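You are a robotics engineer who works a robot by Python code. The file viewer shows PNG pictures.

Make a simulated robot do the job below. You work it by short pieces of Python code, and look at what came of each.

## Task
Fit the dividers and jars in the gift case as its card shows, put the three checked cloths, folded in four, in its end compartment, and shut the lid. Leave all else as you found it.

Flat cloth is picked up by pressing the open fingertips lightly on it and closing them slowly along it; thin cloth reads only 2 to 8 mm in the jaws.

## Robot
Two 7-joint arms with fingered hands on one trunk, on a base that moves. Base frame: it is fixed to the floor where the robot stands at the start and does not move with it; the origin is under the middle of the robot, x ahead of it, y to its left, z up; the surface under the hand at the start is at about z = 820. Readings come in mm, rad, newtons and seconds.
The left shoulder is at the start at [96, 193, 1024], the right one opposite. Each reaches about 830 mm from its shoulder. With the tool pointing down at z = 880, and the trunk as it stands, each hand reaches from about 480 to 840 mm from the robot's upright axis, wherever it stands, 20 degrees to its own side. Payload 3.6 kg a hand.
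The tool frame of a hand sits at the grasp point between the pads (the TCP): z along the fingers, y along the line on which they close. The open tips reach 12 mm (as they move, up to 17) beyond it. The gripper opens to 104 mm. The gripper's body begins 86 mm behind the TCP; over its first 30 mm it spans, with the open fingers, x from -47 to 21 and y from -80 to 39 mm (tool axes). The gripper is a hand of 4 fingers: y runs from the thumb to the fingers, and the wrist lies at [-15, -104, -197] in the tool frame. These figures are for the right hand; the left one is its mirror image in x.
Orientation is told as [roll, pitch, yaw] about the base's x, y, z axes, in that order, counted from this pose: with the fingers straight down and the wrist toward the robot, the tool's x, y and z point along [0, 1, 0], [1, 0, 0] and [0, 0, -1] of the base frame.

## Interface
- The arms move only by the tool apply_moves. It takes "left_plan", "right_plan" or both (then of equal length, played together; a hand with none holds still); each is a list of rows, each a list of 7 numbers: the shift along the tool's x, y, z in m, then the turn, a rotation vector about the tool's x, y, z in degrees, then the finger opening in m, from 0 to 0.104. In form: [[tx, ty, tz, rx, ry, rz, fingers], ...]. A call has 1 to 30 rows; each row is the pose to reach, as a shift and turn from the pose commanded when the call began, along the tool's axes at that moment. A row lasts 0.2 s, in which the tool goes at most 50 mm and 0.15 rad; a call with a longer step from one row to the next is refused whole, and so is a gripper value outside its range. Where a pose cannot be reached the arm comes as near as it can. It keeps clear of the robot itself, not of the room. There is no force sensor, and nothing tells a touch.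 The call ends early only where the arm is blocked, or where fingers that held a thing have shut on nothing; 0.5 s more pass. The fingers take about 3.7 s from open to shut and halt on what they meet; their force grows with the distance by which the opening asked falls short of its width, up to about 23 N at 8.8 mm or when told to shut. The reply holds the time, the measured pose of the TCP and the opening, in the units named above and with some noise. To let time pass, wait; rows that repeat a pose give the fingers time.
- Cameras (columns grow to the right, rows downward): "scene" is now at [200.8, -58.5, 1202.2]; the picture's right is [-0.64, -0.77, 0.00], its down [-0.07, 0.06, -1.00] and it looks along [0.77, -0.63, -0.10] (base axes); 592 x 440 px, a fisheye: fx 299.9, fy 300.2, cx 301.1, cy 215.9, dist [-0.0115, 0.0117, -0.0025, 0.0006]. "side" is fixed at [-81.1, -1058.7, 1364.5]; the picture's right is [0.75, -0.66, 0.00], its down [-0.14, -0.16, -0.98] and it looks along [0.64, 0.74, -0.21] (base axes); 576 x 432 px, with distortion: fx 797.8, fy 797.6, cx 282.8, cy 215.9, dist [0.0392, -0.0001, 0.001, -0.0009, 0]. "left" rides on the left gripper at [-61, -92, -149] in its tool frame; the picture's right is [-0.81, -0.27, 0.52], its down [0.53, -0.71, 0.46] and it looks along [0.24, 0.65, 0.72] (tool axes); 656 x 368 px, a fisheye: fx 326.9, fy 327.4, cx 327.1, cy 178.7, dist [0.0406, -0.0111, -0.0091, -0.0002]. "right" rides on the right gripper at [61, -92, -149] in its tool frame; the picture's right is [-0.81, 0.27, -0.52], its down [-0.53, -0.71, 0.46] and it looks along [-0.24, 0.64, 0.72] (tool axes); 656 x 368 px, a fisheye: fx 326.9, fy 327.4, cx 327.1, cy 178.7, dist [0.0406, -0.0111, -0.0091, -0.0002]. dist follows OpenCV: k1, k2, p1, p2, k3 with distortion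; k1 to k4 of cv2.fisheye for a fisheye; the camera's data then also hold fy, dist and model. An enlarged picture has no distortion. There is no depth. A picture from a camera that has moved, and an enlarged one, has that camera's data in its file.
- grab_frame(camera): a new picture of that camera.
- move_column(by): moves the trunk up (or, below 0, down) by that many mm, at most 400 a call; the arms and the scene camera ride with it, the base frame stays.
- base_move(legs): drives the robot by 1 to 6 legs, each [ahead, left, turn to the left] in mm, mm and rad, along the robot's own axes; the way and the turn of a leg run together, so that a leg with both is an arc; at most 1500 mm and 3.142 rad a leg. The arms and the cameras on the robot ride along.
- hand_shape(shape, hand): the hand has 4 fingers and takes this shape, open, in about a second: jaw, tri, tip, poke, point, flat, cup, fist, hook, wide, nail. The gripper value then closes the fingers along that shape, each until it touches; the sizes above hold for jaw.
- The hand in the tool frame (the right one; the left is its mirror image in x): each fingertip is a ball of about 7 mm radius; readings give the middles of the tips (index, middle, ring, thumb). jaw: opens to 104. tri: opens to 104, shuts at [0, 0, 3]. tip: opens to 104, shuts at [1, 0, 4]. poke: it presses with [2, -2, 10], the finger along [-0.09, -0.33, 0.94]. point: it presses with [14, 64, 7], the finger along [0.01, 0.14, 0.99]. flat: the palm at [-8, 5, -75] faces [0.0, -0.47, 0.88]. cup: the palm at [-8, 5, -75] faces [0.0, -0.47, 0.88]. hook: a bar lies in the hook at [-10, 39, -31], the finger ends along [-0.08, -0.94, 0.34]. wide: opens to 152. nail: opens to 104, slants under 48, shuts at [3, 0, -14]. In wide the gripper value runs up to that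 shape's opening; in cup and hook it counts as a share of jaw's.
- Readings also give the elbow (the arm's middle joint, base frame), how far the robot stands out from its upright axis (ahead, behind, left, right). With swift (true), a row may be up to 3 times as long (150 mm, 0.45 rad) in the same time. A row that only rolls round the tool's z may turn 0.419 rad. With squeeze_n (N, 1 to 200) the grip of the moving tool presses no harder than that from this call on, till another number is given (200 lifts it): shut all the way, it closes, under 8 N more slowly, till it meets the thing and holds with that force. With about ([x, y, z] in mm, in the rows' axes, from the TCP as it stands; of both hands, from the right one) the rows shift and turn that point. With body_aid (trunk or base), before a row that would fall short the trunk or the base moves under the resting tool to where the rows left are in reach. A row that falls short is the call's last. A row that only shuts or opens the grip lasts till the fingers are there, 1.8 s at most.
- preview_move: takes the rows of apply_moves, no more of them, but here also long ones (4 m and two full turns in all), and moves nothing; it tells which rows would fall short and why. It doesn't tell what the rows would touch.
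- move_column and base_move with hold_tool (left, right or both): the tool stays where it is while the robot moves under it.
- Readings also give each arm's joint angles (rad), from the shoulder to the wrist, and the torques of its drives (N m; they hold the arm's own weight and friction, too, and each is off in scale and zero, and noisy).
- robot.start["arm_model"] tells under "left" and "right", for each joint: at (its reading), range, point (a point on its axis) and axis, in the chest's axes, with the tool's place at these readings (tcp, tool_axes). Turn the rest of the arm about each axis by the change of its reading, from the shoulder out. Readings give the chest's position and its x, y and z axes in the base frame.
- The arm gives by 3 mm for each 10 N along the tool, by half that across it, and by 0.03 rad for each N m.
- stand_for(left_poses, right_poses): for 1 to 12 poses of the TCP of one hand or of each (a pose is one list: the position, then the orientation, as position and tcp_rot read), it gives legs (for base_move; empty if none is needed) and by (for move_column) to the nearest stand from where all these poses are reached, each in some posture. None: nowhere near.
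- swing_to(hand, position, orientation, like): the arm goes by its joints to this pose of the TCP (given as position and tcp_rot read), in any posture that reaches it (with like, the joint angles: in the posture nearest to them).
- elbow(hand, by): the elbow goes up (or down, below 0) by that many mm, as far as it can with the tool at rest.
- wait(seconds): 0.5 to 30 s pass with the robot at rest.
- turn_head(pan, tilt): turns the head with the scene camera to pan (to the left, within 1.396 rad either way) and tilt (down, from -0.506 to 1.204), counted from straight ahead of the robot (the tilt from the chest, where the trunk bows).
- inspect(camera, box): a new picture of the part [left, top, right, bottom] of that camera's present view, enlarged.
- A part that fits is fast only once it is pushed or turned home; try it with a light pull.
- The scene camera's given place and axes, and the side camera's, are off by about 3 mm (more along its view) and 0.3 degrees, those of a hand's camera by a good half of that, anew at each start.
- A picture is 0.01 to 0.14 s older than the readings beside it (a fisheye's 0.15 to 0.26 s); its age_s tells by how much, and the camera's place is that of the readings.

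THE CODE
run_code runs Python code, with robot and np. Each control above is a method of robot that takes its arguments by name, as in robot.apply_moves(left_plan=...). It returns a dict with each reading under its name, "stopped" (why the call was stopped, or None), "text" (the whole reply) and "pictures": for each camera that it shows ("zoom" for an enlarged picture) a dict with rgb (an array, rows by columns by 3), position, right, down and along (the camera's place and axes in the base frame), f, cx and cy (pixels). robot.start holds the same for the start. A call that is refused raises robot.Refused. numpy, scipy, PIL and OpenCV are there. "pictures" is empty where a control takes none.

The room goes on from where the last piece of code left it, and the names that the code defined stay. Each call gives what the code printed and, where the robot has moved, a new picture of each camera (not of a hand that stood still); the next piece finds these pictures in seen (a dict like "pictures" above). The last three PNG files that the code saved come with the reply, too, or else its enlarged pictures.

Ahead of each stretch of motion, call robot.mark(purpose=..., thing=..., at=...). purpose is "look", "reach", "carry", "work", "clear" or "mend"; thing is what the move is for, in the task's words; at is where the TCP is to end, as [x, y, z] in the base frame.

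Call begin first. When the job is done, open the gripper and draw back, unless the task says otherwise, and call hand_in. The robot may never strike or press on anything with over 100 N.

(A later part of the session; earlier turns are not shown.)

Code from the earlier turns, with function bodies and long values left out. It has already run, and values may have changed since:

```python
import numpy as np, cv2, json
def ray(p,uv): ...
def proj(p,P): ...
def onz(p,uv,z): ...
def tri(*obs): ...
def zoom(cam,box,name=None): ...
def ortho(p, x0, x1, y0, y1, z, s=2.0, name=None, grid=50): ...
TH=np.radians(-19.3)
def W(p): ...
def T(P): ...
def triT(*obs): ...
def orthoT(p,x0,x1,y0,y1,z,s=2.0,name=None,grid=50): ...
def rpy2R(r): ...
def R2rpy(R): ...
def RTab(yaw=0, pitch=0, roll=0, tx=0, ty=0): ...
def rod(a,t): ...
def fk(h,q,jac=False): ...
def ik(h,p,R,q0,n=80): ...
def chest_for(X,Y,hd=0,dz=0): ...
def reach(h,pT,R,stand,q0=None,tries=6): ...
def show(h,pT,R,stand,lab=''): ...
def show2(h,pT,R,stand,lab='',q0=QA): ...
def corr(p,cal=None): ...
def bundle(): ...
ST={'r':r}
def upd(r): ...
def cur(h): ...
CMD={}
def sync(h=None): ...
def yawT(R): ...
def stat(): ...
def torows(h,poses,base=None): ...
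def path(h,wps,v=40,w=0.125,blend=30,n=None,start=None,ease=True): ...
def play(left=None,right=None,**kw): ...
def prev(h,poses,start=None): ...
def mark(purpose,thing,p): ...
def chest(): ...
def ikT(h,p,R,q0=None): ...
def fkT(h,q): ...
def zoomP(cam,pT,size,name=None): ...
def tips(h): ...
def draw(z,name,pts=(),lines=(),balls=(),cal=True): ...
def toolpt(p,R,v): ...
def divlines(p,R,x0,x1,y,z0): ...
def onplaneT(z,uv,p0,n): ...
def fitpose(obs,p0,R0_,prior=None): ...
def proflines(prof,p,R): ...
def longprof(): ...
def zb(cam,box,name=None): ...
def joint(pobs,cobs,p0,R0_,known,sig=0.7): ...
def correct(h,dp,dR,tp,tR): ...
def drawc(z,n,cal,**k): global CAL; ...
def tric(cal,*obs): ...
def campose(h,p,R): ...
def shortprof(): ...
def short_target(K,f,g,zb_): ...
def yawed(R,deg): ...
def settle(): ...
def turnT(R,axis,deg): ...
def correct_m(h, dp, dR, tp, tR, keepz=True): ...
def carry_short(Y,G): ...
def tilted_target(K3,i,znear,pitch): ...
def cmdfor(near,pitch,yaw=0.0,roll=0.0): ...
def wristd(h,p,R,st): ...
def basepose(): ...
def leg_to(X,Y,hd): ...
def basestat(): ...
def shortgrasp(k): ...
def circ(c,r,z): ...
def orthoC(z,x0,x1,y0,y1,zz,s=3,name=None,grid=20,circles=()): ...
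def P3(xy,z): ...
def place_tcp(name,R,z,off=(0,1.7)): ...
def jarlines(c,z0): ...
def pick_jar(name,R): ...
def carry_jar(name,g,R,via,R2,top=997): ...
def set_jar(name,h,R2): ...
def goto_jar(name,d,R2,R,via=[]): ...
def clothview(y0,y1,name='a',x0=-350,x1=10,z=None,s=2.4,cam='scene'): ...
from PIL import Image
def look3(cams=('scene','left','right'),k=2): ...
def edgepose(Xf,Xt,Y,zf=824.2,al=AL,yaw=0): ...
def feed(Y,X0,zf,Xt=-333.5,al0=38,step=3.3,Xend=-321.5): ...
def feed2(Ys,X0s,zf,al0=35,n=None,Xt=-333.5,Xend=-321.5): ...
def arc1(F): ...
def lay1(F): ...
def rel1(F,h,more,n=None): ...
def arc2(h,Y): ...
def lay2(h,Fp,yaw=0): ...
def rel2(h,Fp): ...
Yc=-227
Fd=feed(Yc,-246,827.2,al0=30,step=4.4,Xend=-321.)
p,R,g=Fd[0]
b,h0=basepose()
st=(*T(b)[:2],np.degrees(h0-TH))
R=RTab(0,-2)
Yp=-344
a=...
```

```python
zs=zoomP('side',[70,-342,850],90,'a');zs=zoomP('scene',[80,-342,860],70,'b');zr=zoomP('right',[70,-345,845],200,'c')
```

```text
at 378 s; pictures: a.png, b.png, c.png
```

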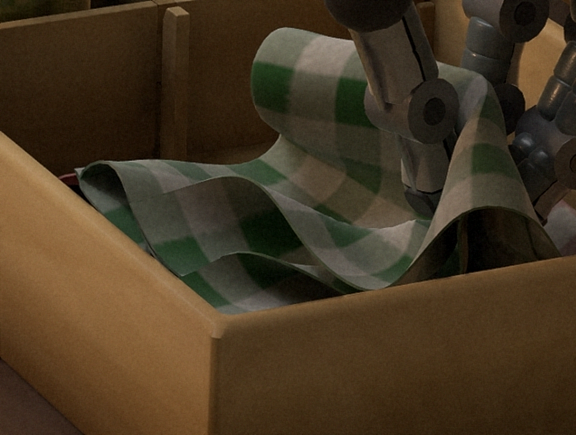

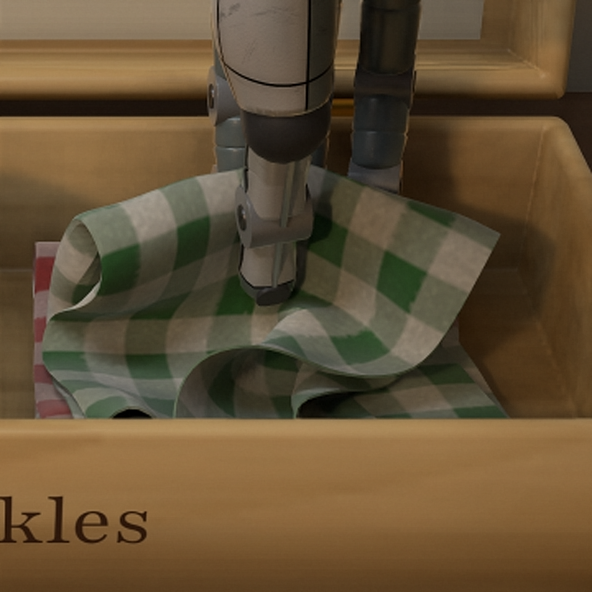

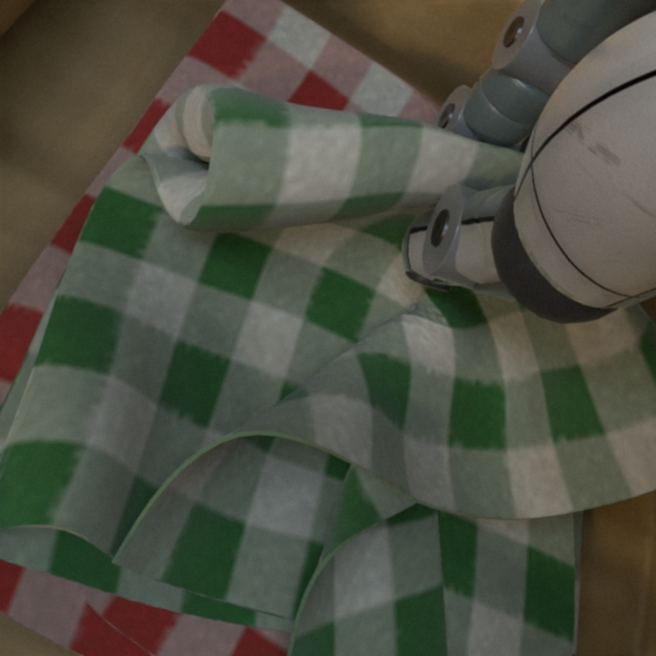

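```python
R=RTab(0,-2)
play(right=path('right',[([119,Yp,853],R,0,7)]))
mark('clear','green checked cloth',[70,Yp,925])
a=[(np.array([119,Yp,853.]),R,18),(np.array([118,Yp,854.]),R,32),(np.array([118,Yp,860.]),R,36)]
a+=path('right',[([120,Yp,880],R,40,9),([112,Yp,912],RTab(0,-8),50,18),([70,Yp,928],RTab(0,-14),56,30)],start=a[-1])
play(right=a);settle();stat()
zs=zoomP('side',[80,-342,850],110,'a');zs=zoomP('scene',[80,-342,850],90,'b');zr=zoomP('right',[80,-338,840],200,'c')
```

```text
left T [-82.3 -40.5 905.4] rpy [ -0.  -25.   -9.6] grip 62.4 err [ 0.1 -0.1  0.3] q [1.84, 1.24, -1.08, 2.25, 0.71, -1.03, 0.99] elbow [-437.1  224.1  989. ]
right T [  68.4 -344.2  928.3] rpy [ -0.1 -14.    0.2] grip 55.6 err [-1.6 -0.2  0.3] q [2.3, 0.51, -1.48, 1.44, 0.89, -1.2, 1.03] elbow [-271.4 -572.9 1051. ]
t 386.7 chest [-573.9 -255.4 1035. ]
at 387 s; pictures: scene, right, side, a.png, b.png, c.png
```

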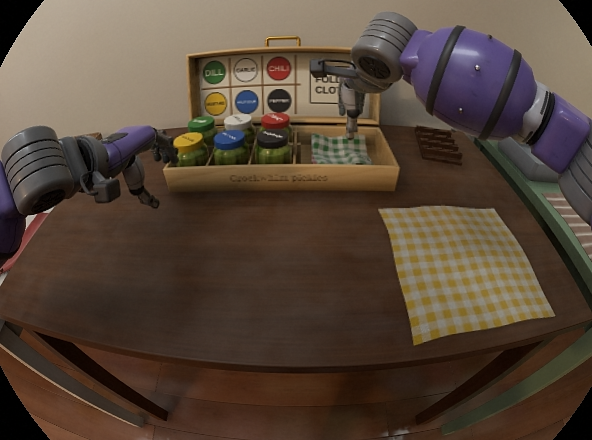

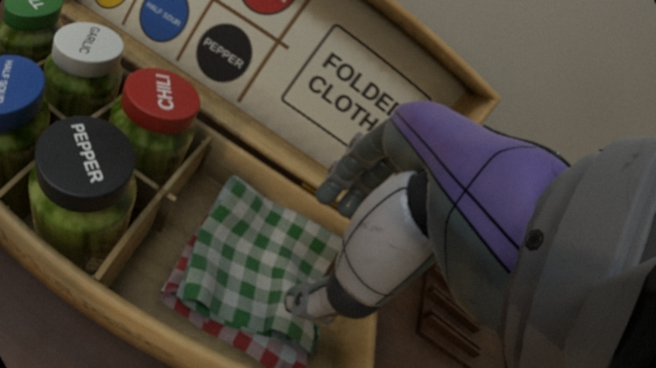

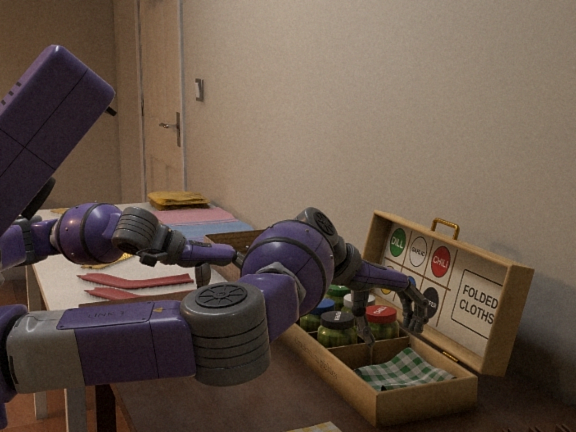

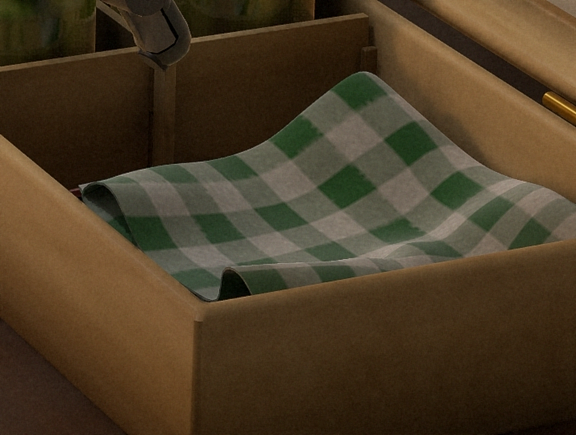

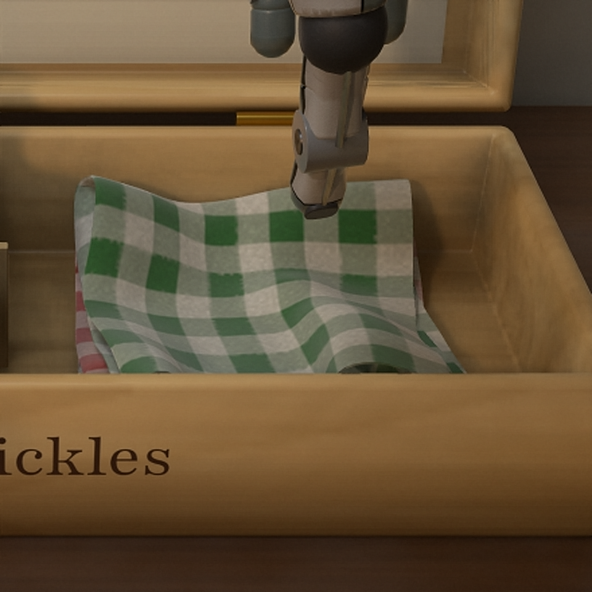

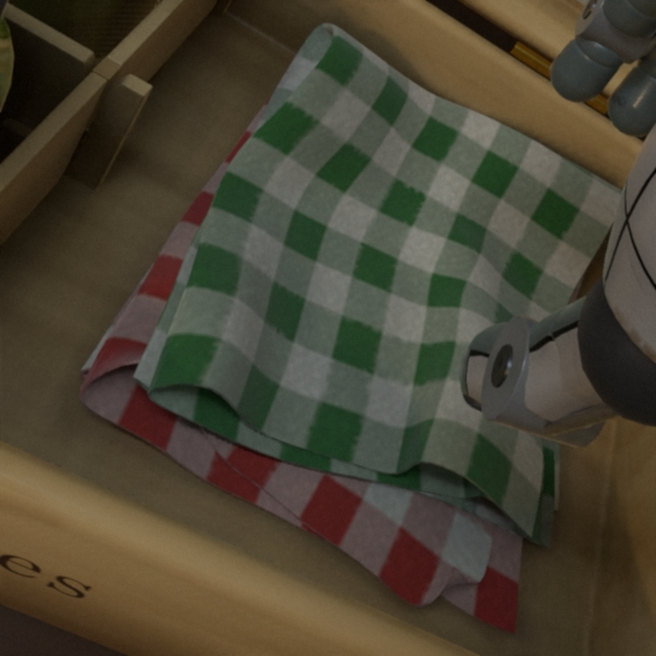

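```python
print(T([0,0,0]),T([-81.1,-1058.7,1364.5]))
clothview(-720,-300,name='a',x0=-370,x1=-10,z=818.5)
z=zb('scene',[380,60,592,440]);Image.fromarray(z['rgb']).save('b.png')
z=robot.start['pictures']['scene'];Image.fromarray(z['rgb']).resize((1184,880),Image.LANCZOS).save('c.png')
print({k:v for k,v in ST['r'].items() if 'stand' in k or 'out' in k})
```

```text
[-797.2 -351.2    0. ] [ -523.8 -1377.2  1364.5]
{'stands out': [780.0, 290.0, 550.0, 390.0]}
at 387 s; pictures: a.png, b.png, c.png
```

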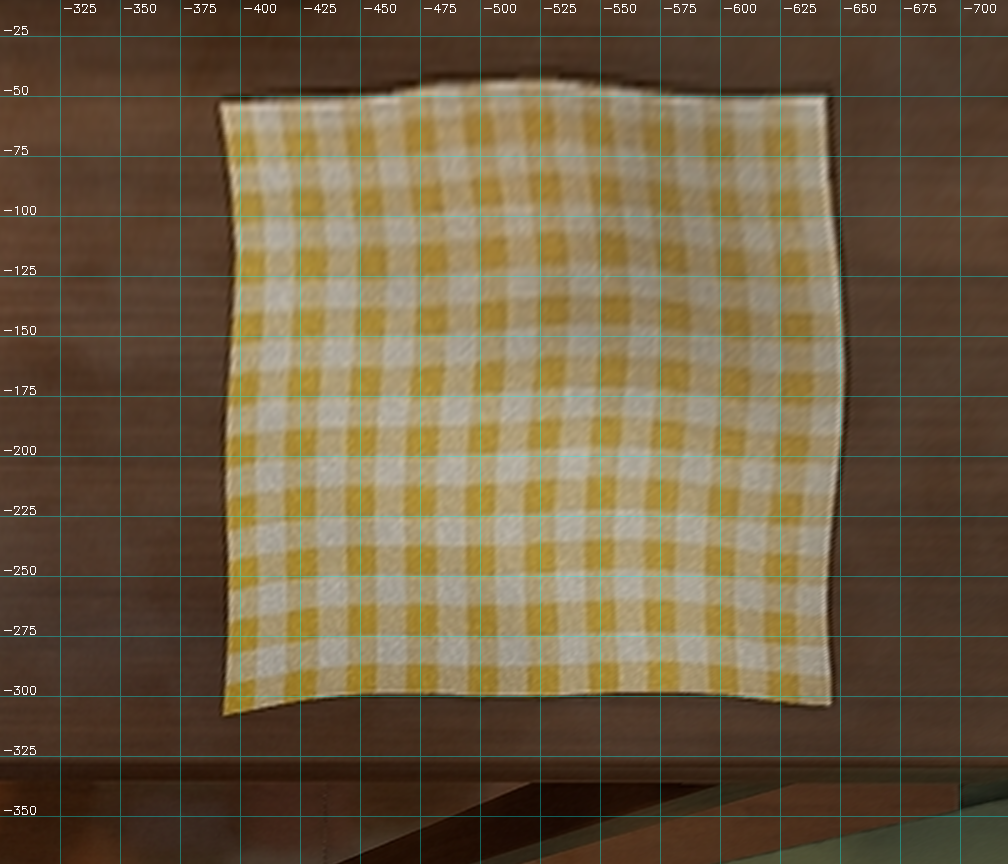

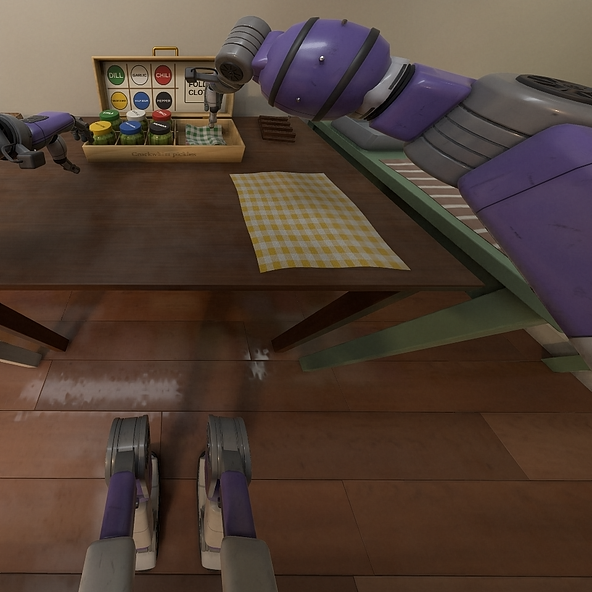

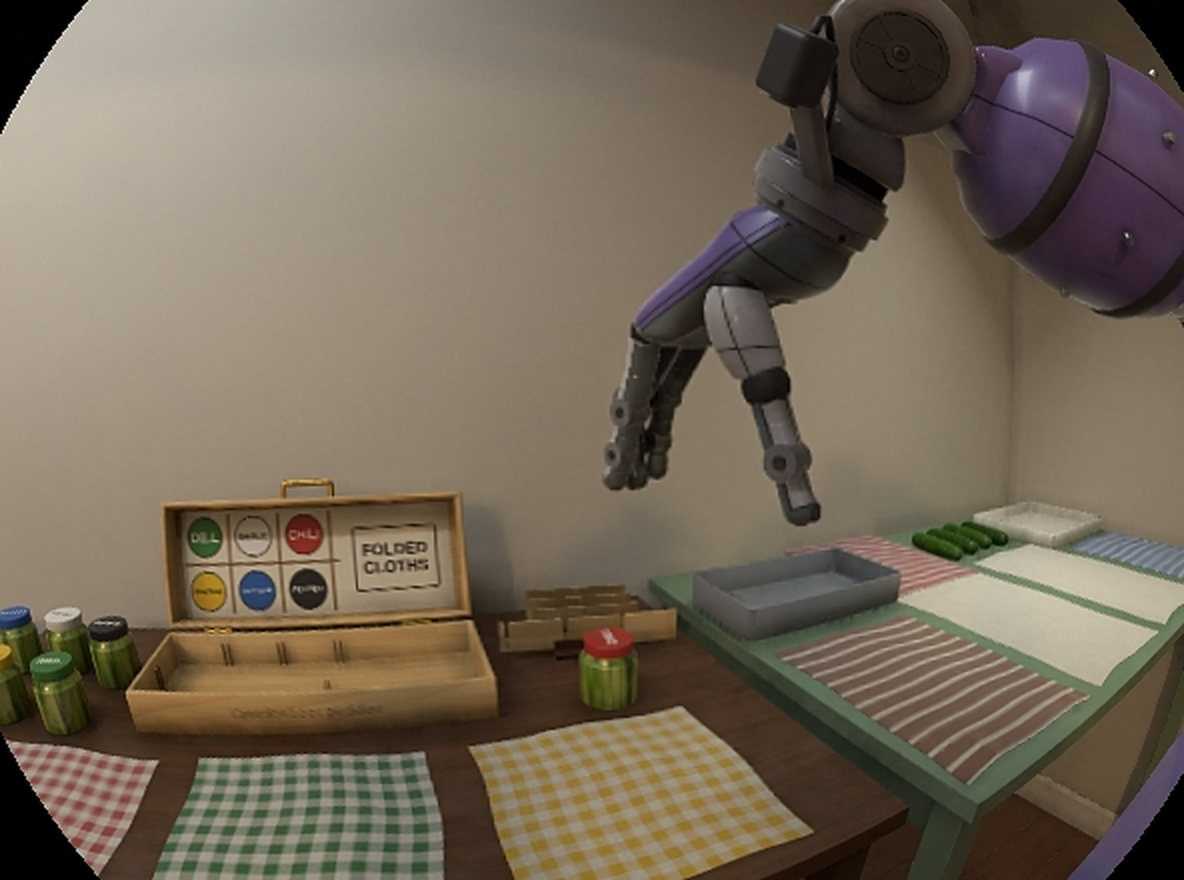

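```python
mark('reach','yellow checked cloth',[-305,-418,812])
upd(robot.base_move(legs=[leg_to(-858,-512,0)]));sync();basestat();settle();stat()
for cam,n in (('left','b'),('right','c')):
    z=robot.grab_frame(camera=cam)['pictures'][cam];z['cam']=cam
    orthoC(z,-370,-10,-720,-300,818.5,2.4,n,grid=25)
clothview(-720,-300,name='a',x0=-370,x1=-10,z=818.5)
```

```text
base T [-864.2 -515.2] hd -0.4
left T [-289.5 -304.4  905.3] rpy [  0.  -25.  -10.3] grip 62.4 err [ 1.   1.6 -0.6] q [1.84, 1.24, -1.08, 2.25, 0.71, -1.03, 0.99] elbow [-640.7  -35.8  989. ]
right T [-142.  -609.6  928.4] rpy [ -0.1 -14.   -0.4] grip 55.6 err [ 1.1  1.8 -0.1] q [2.3, 0.51, -1.48, 1.44, 0.89, -1.2, 1.03] elbow [-483.8 -834.8 1051. ]
t 389.9 chest [-783.4 -513.8 1035. ]
at 390 s; pictures: scene, right, left, side, b.png, c.png, a.png
```

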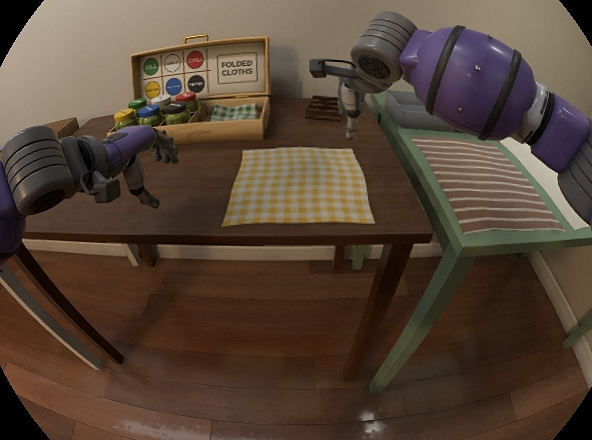

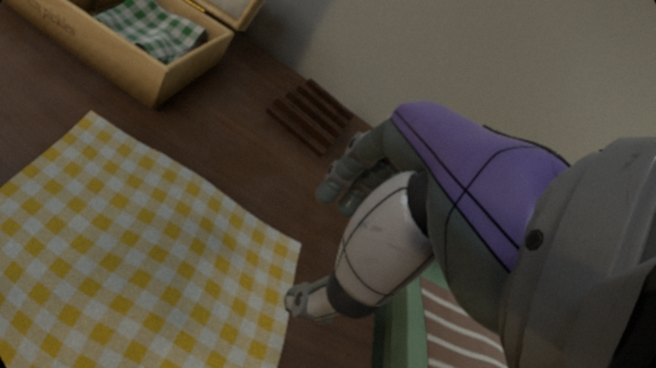

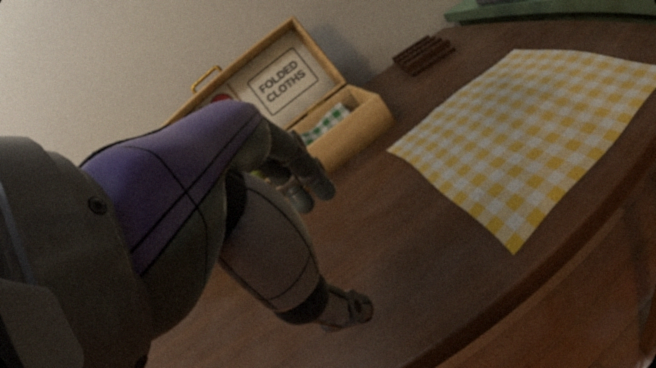

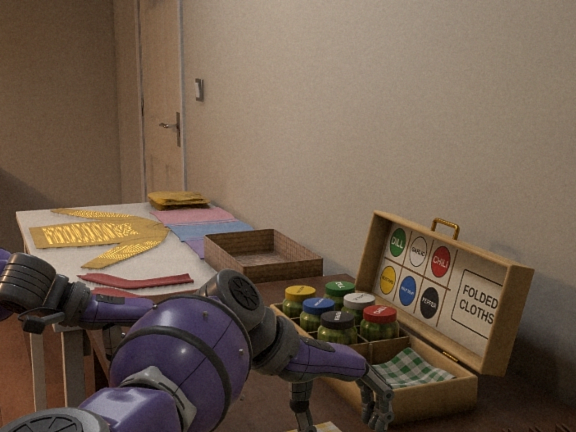

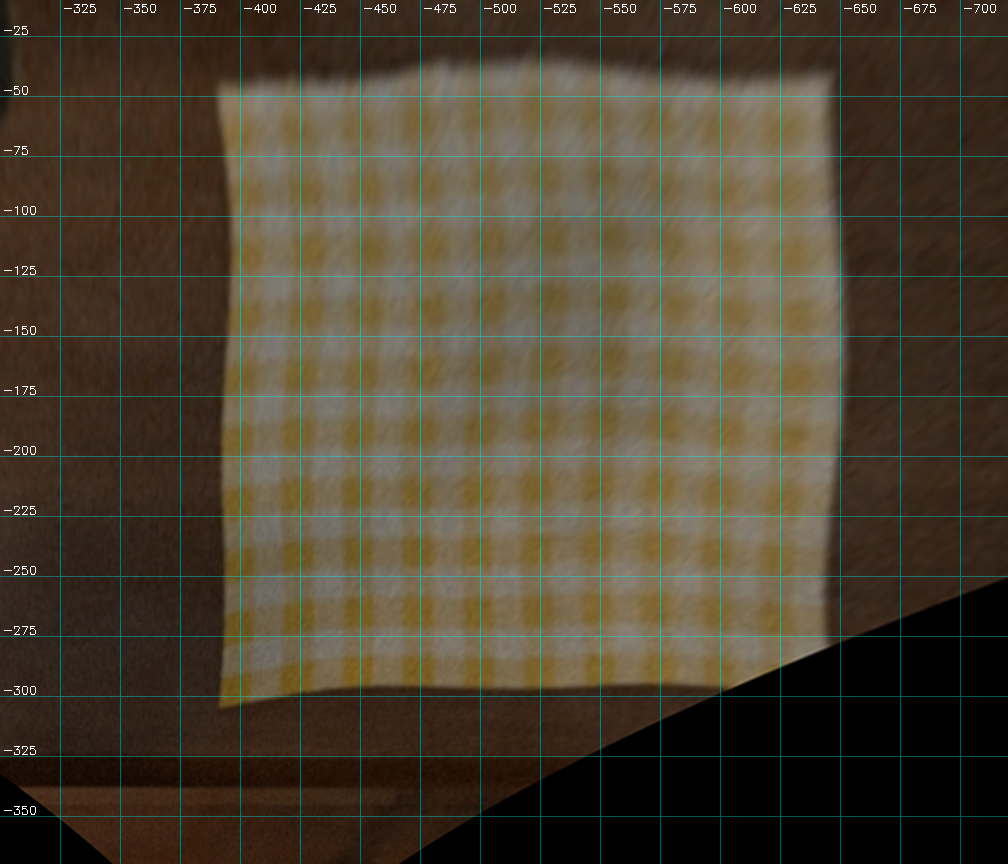

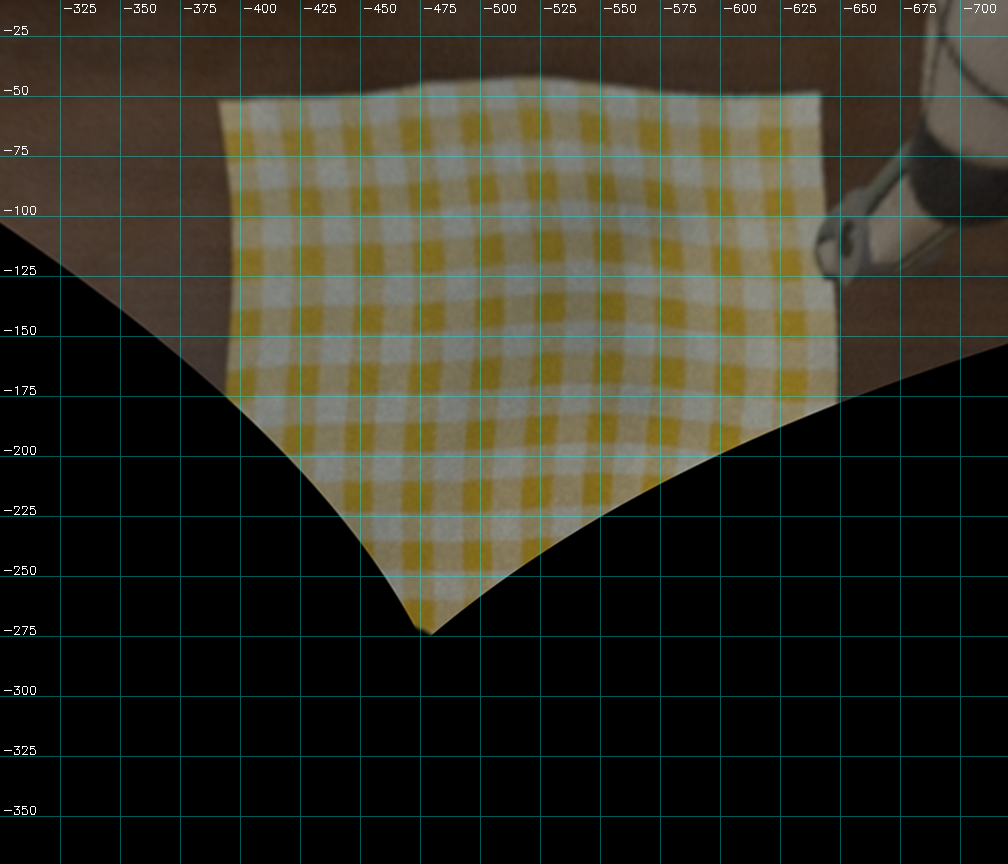

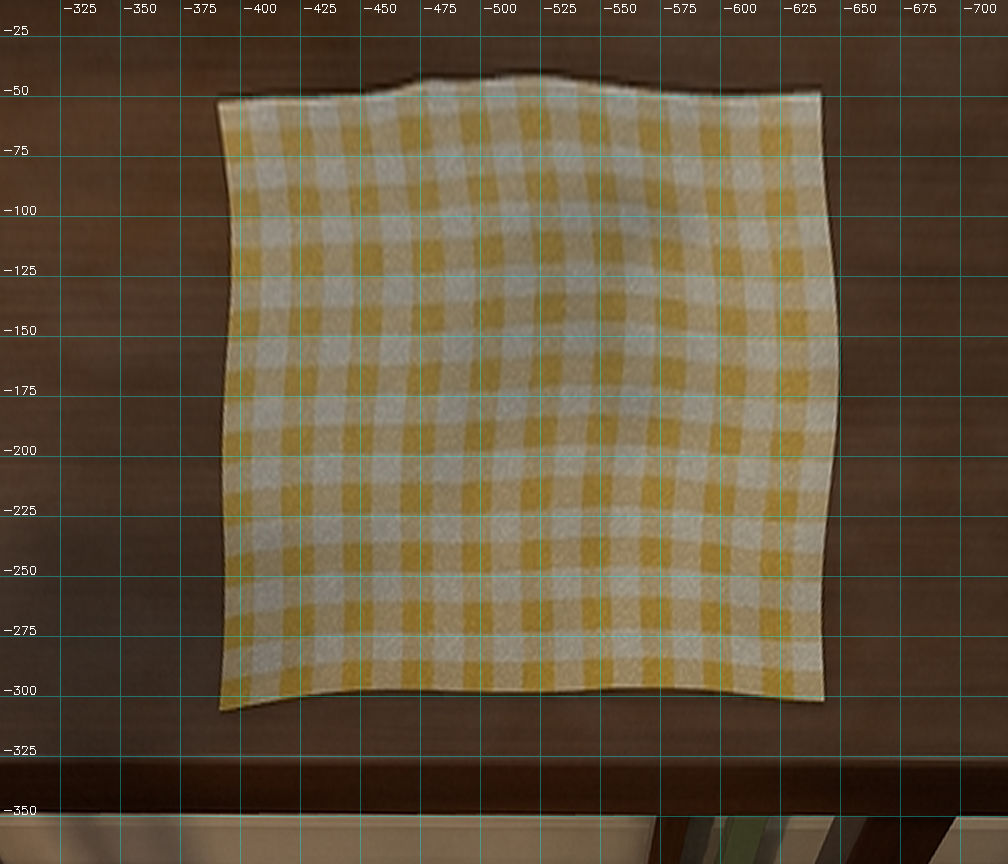

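```python
Fd=feed2({'left':-416,'right':-617},{'left':-273.5,'right':-271.5},823.6,Xt=-334)
pl_={}
for h in Fd:
    p,R,g=Fd[h][0]
    pl_[h]=path(h,[([p[0]-3,p[1],872],R,g,32),(p+[-1,0,20],R,g,20),(p+[0,0,4],R,g,9)],n=11)
play(**pl_);stat()
for h in('left','right'): print(h,np.round(tips(h),1).tolist())
mark('work','yellow checked cloth',Fd['left'][-1][0])
play(**Fd);stat()
for h in('left','right'): print(h,np.round(tips(h),1).tolist())
zoomP('right',[-325,-416,822],90,'a');zoomP('left',[-325,-617,822],90,'b')
clothview(-720,-300,name='c',x0=-370,x1=-10,z=818.5)
```

```text
left T [-305.8 -414.5  811.3] rpy [ -0.1 -34.9   0.1] grip 61.7 err [ 0.4  1.5 -0.5] q [1.59, 0.8, -1.33, 2.32, -0.13, -1.48, 1.42] elbow [-568.6 -117.5  892. ]
right T [-304.5 -615.3  810.8] rpy [  0.1 -34.8  -0. ] grip 64.0 err [ 0.6  1.7 -0.3] q [1.95, 0.81, -1.72, 2.3, -0.05, -1.49, 1.68] elbow [-541.9 -913.5  959. ]
t 392.8 chest [-783.7 -514.  1035.8]
left [[-272.2, -420.2, 829.1], [-272.3, -403.5, 829.4], [-273.6, -385.8, 833.8], [-336.4, -414.4, 786.6]]
right [[-270.3, -608.9, 829.4], [-270.1, -626.5, 829.8], [-271.6, -642.6, 831.9], [-335.8, -614.8, 785.5]]
left T [-329.5 -414.8  826.8] rpy [ -0.4 -42.4   0.3] grip 0.0 err [0.2 1.2 4. ] q [1.54, 0.82, -1.38, 2.41, -0.34, -1.54, 1.45] elbow [-578.5 -113.6  882. ]
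right T [-329.4 -615.7  824.9] rpy [  0.3 -42.2  -0.2] grip 9.7 err [0.3 1.3 2.1] q [1.91, 0.82, -1.77, 2.4, -0.26, -1.6, 1.7] elbow [-548.3 -916.7  948. ]
t 396.9 chest [-784.2 -514.1 1034.9]
left [[-322.3, -420.5, 826.4], [-322.1, -404.6, 827.5], [-329.2, -387.0, 826.9], [-336.1, -415.2, 817.0]]
right [[-321.7, -610.2, 825.8], [-321.4, -627.0, 827.9], [-326.4, -642.8, 827.0], [-337.7, -614.3, 816.0]]
at 398 s; pictures: scene, right, left, side, a.png, b.png, c.png
```

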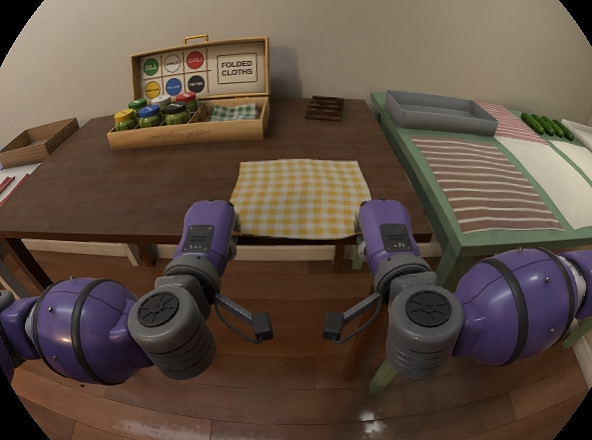

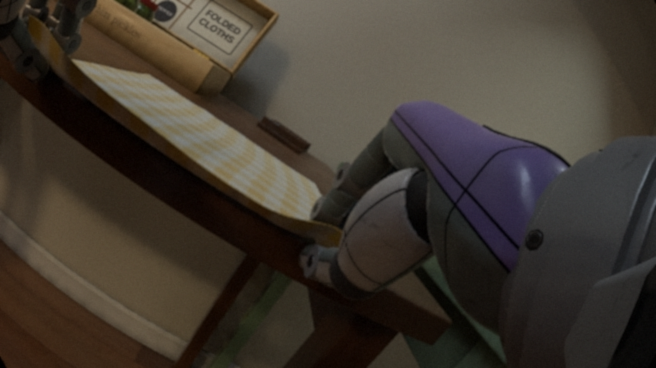

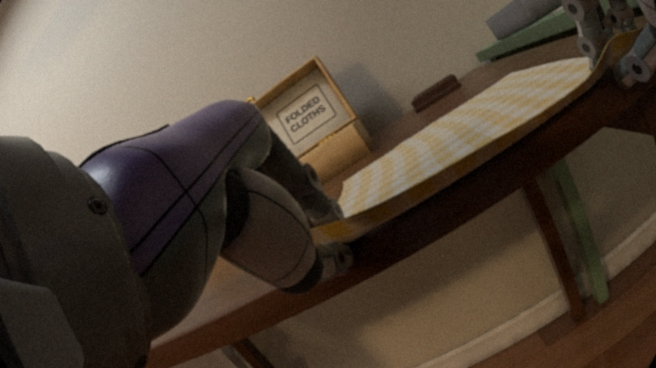

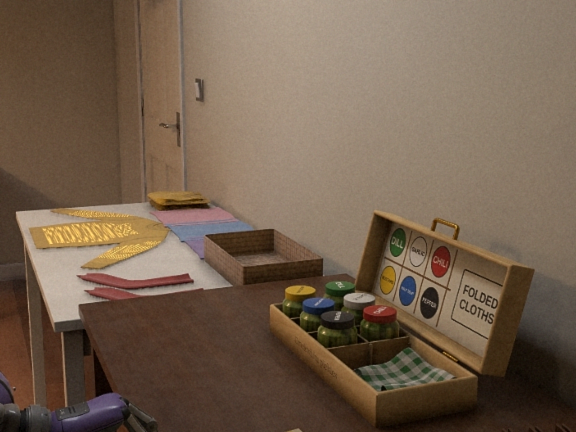

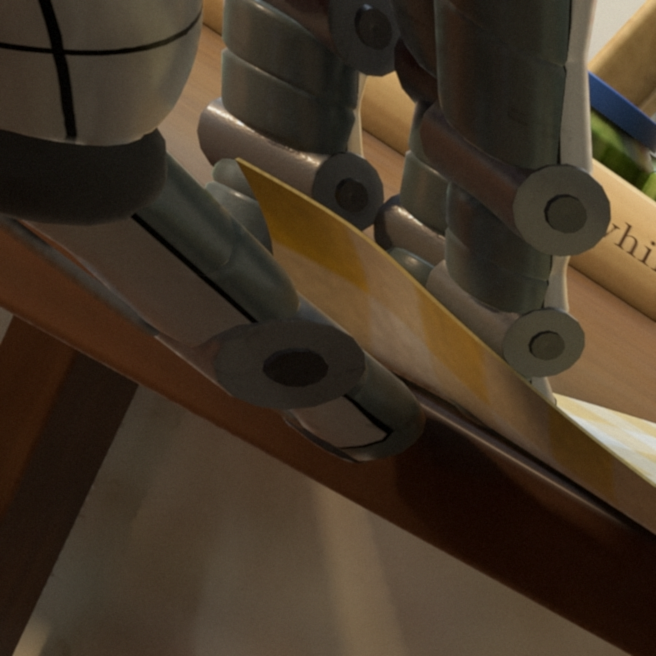

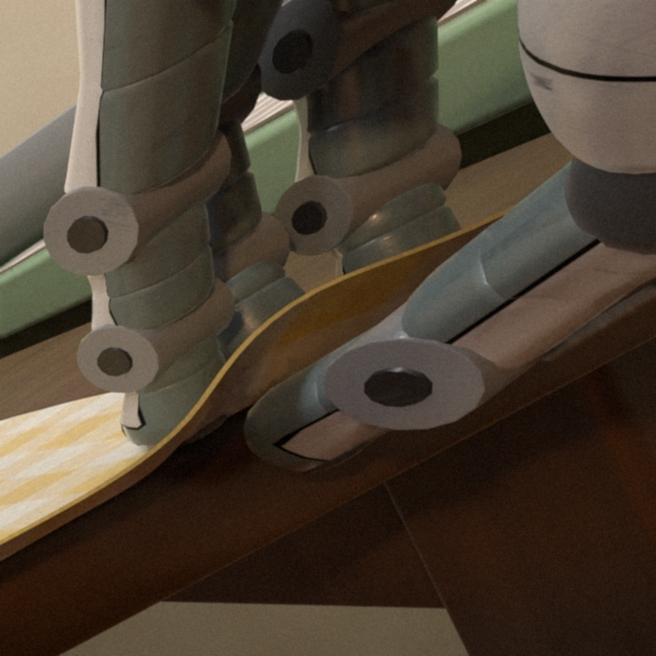

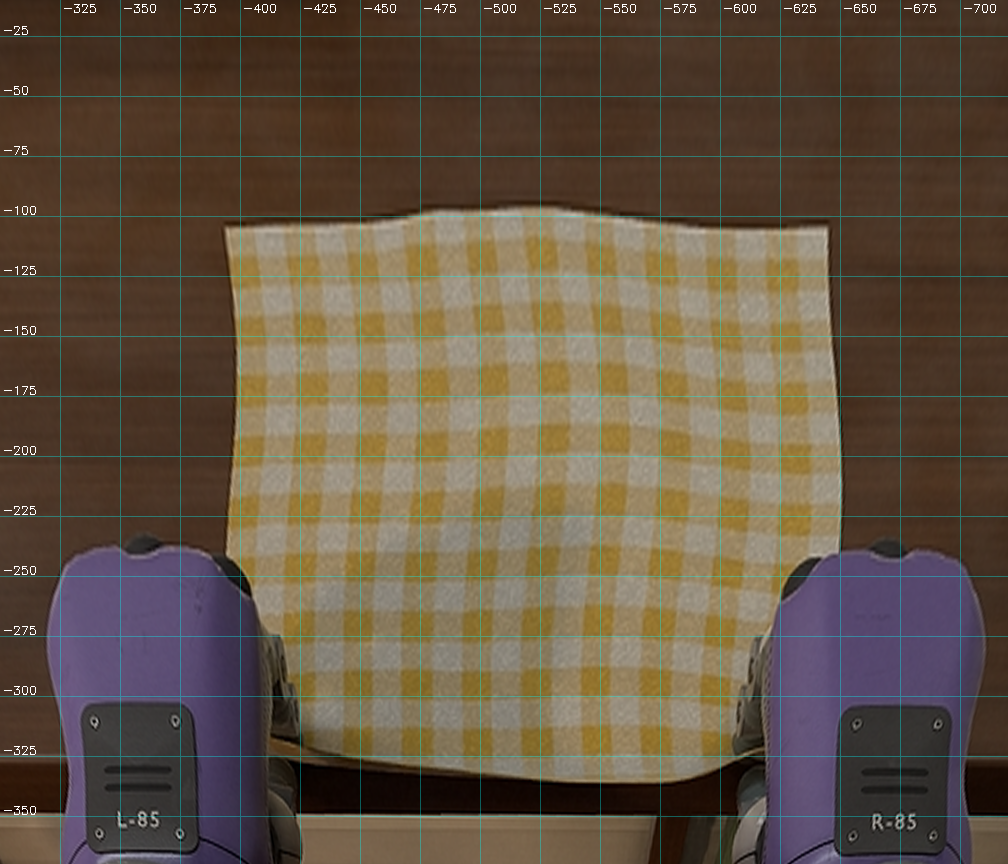

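```python
F={'left':np.array([-148,-417.]),'right':np.array([-148,-618.])}
mark('work','yellow checked cloth',P3(F['left'],837))
pl_={h:[(CMD[h][0]+[-0.3,0,dz],CMD[h][1],0) for dz in (3,6,9,11)] for h in F}
play(**pl_);stat()
for h in('left','right'):
    t=np.array(tips(h));print(h,np.round(t,1).tolist(),np.linalg.norm(t[:2]-t[3],axis=1).round(1))
zoomP('right',[-325,-416,832],90,'a');zoomP('left',[-325,-617,832],90,'b')
```

```text
left T [-330.4 -414.8  833.3] rpy [ -0.3 -41.8   0.3] grip 0.0 err [-0.3  1.2 -0.5] q [1.55, 0.82, -1.36, 2.43, -0.3, -1.56, 1.43] elbow [-576.3 -113.9  884. ]
right T [-328.4 -615.6  832.8] rpy [  0.2 -41.9  -0.1] grip 0.0 err [ 1.7  1.4 -1. ] q [1.94, 0.82, -1.77, 2.42, -0.22, -1.61, 1.7] elbow [-546.1 -917.   955. ]
t 399.6 chest [-783.2 -514.  1034.2]
left [[-325.6, -421.7, 832.9], [-325.9, -404.0, 832.4], [-332.8, -386.5, 832.3], [-335.2, -414.8, 826.7]] [13.3 15.4]
right [[-324.5, -611.1, 831.3], [-326.0, -625.8, 829.5], [-328.3, -641.9, 832.8], [-334.3, -615.2, 824.9]] [12.4 14.3]
at 400 s; pictures: scene, right, left, side, a.png, b.png
```

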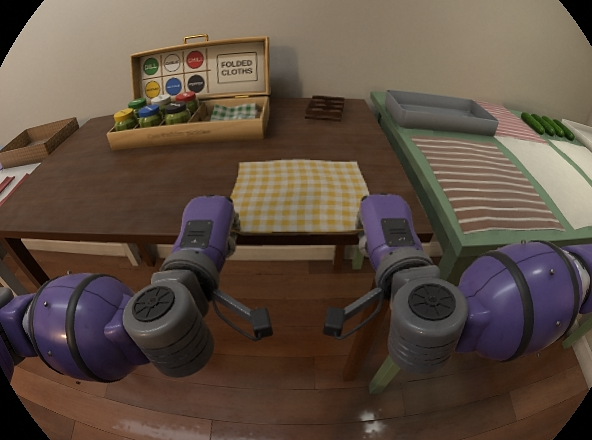

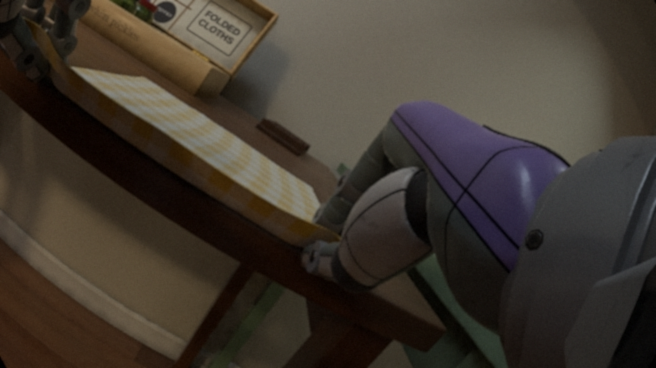

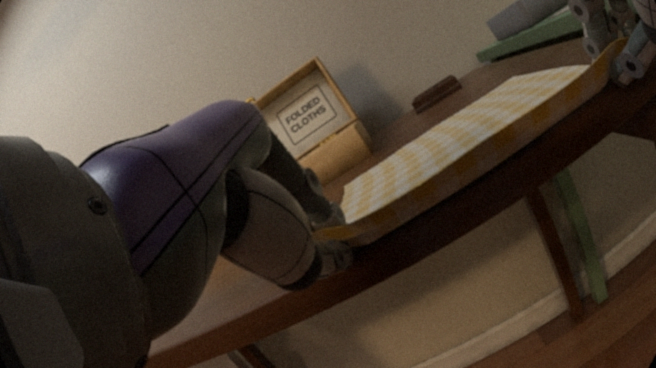

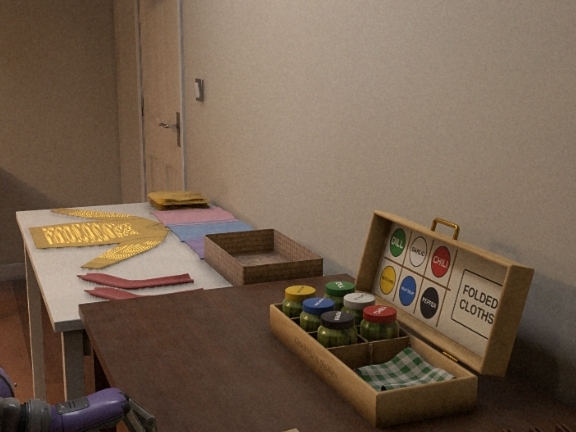

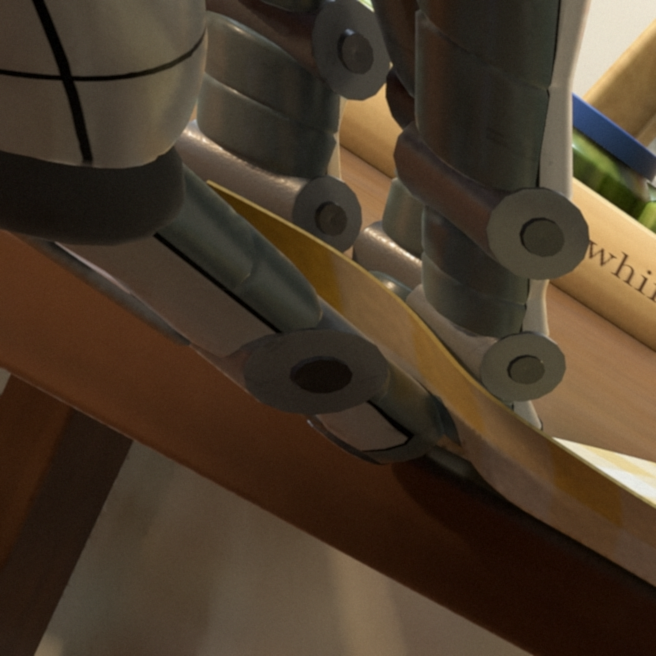

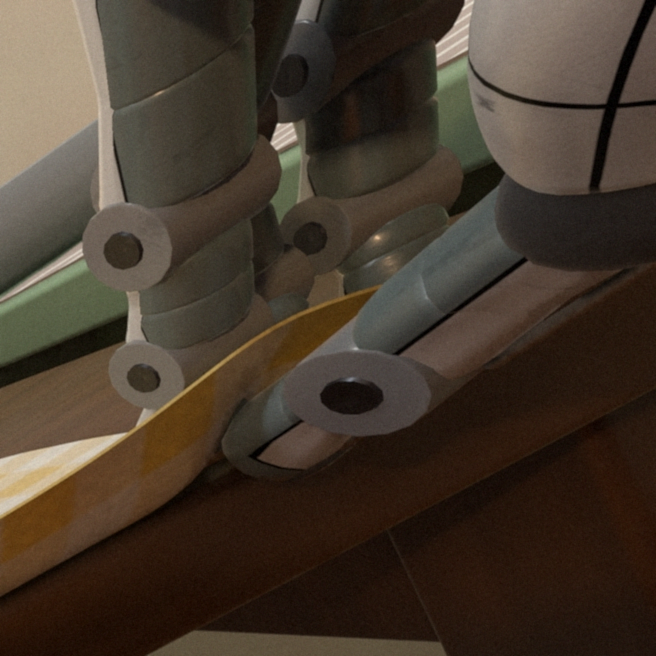

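```python
play(**arc1(F));stat()
for cam,n in (('left','b'),('right','c')):
    z=robot.grab_frame(camera=cam)['pictures'][cam];z['cam']=cam
    orthoC(z,-370,-10,-720,-300,818.5,2.4,n,grid=25)
```

```text
left T [-185.8 -416.6  880.1] rpy [-0.3 -3.1 -0.2] grip 0.0 err [0.2 0.4 0.1] q [1.97, 0.49, -1.05, 1.52, 0.78, -1.5, 0.85] elbow [-482.6 -199.7  970. ]
right T [-184.9 -616.7  879.4] rpy [ 0.2 -2.8  0.1] grip 0.0 err [ 1.1  1.3 -0.6] q [2.23, 0.55, -1.45, 1.5, 1.01, -1.3, 0.99] elbow [-489.  -847.2 1032. ]
t 403.1 chest [-783.7 -514.  1035.7]
at 403 s; pictures: scene, right, left, side, b.png, c.png
```

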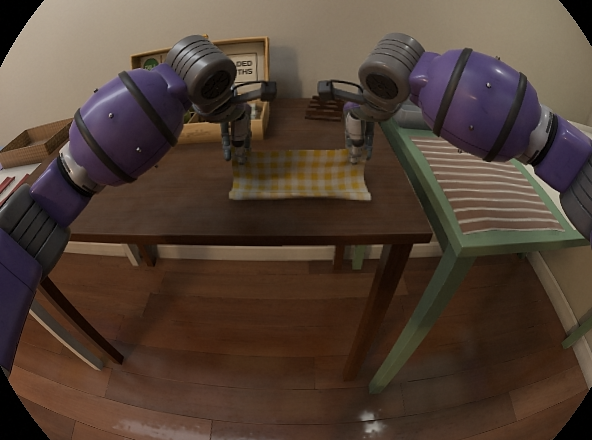

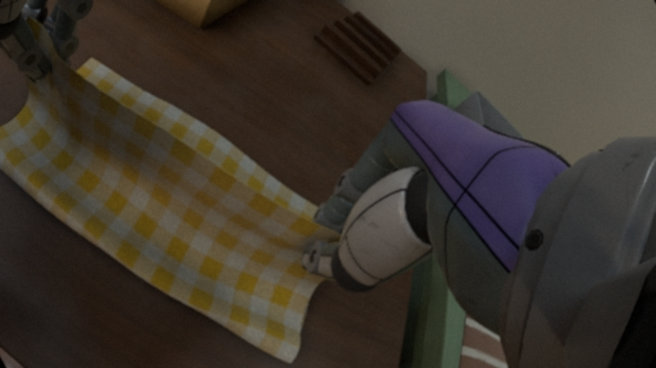

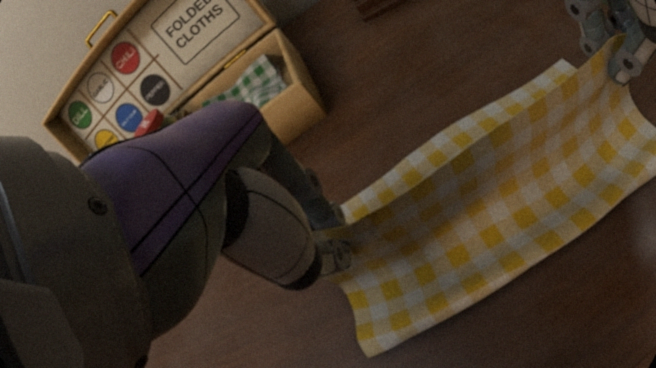

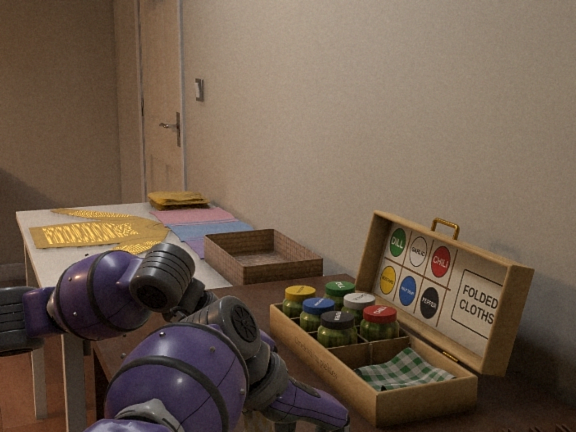

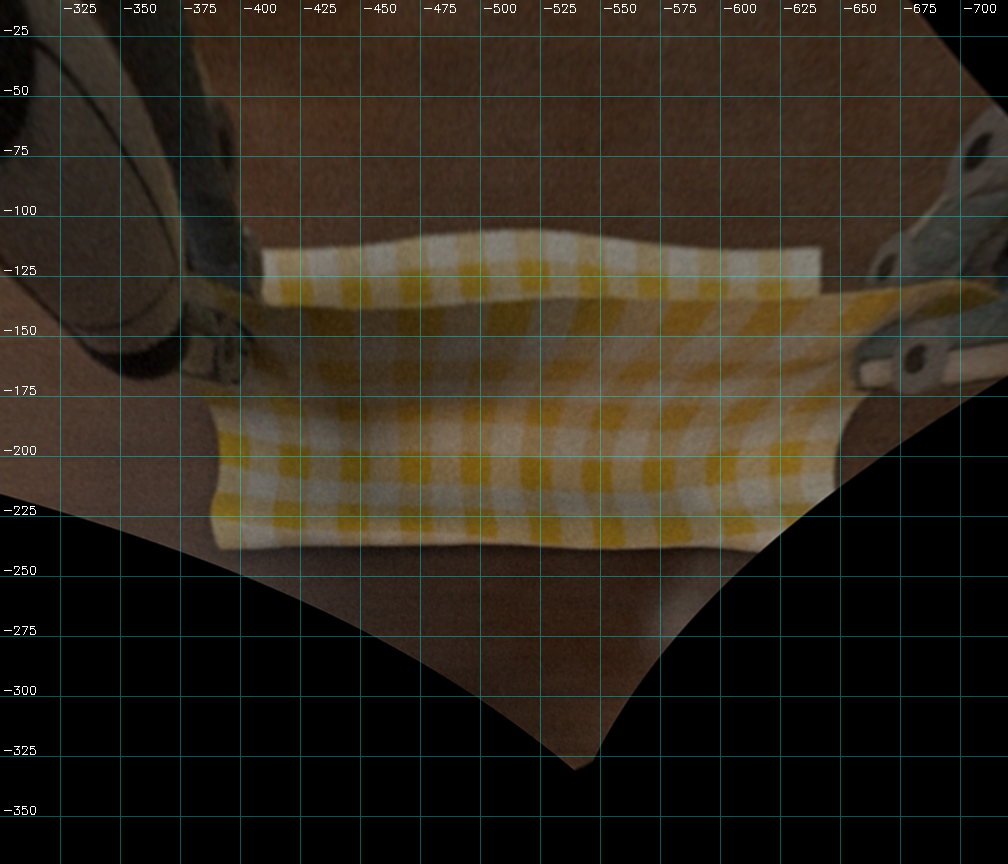

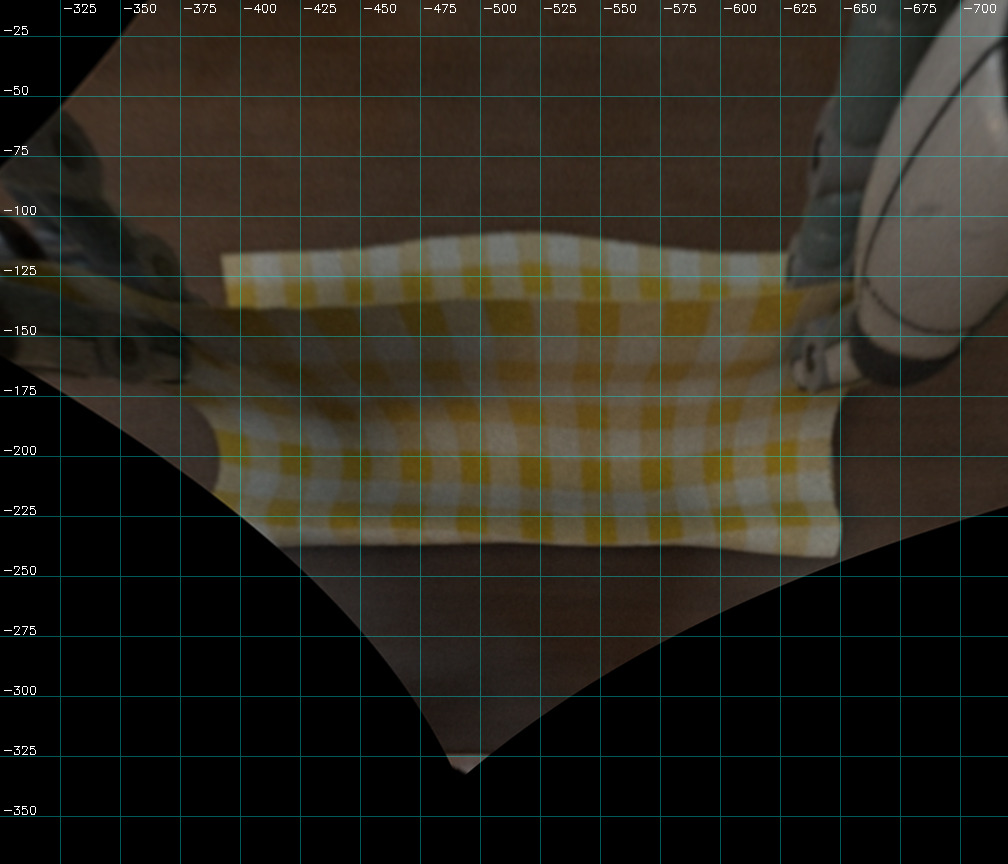

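```python
F={'left':np.array([-148,-417.]),'right':np.array([-147,-618.])}
play(**lay1(F))
C0=np.array([-174,-517.])
mark('clear','yellow checked cloth',P3(C0+[0,-12],868))
Rr=rel1(F,'right',[([-138,-608,880],RTab(10,0),90,18),(P3(C0+[0,-12],868),RTab(54,-0.8),104,25)])
L=rel1(F,'left',[([-138,-403,885],RTab(0,0),64,18),([-195,-320,935],RTab(-4,-10),50,45),([-310,-295,990],RTab(-5,-22),40,38)],n=len(Rr)-3)
play(left=L,right=Rr);settle();stat()
zz=clothview(-720,-300,name='a',x0=-370,x1=-10,z=820)
z=robot.grab_frame(camera='left')['pictures']['left'];z['cam']='left';orthoC(z,-370,-10,-720,-300,820,2.4,'c',grid=25)
```

```text
left T [-310.  -293.6  989.7] rpy [  0.1 -21.9  -4.8] grip 40.1 err [ 0.   1.4 -0.3] q [1.91, 1.13, -0.79, 2.24, 0.96, -1.42, 0.89] elbow [-613.9  -48.6  997. ]
right T [-172.6 -528.6  866.8] rpy [ 0.1 -0.7 54. ] grip 98.3 err [ 1.4  0.4 -1.2] q [2.15, 0.31, -1.28, 1.01, 1.56, -1.13, -0.3] elbow [-463.8 -776.9 1013. ]
t 409.5 chest [-783.5 -513.9 1034.8]
at 409 s; pictures: scene, right, left, side, a.png, c.png
```

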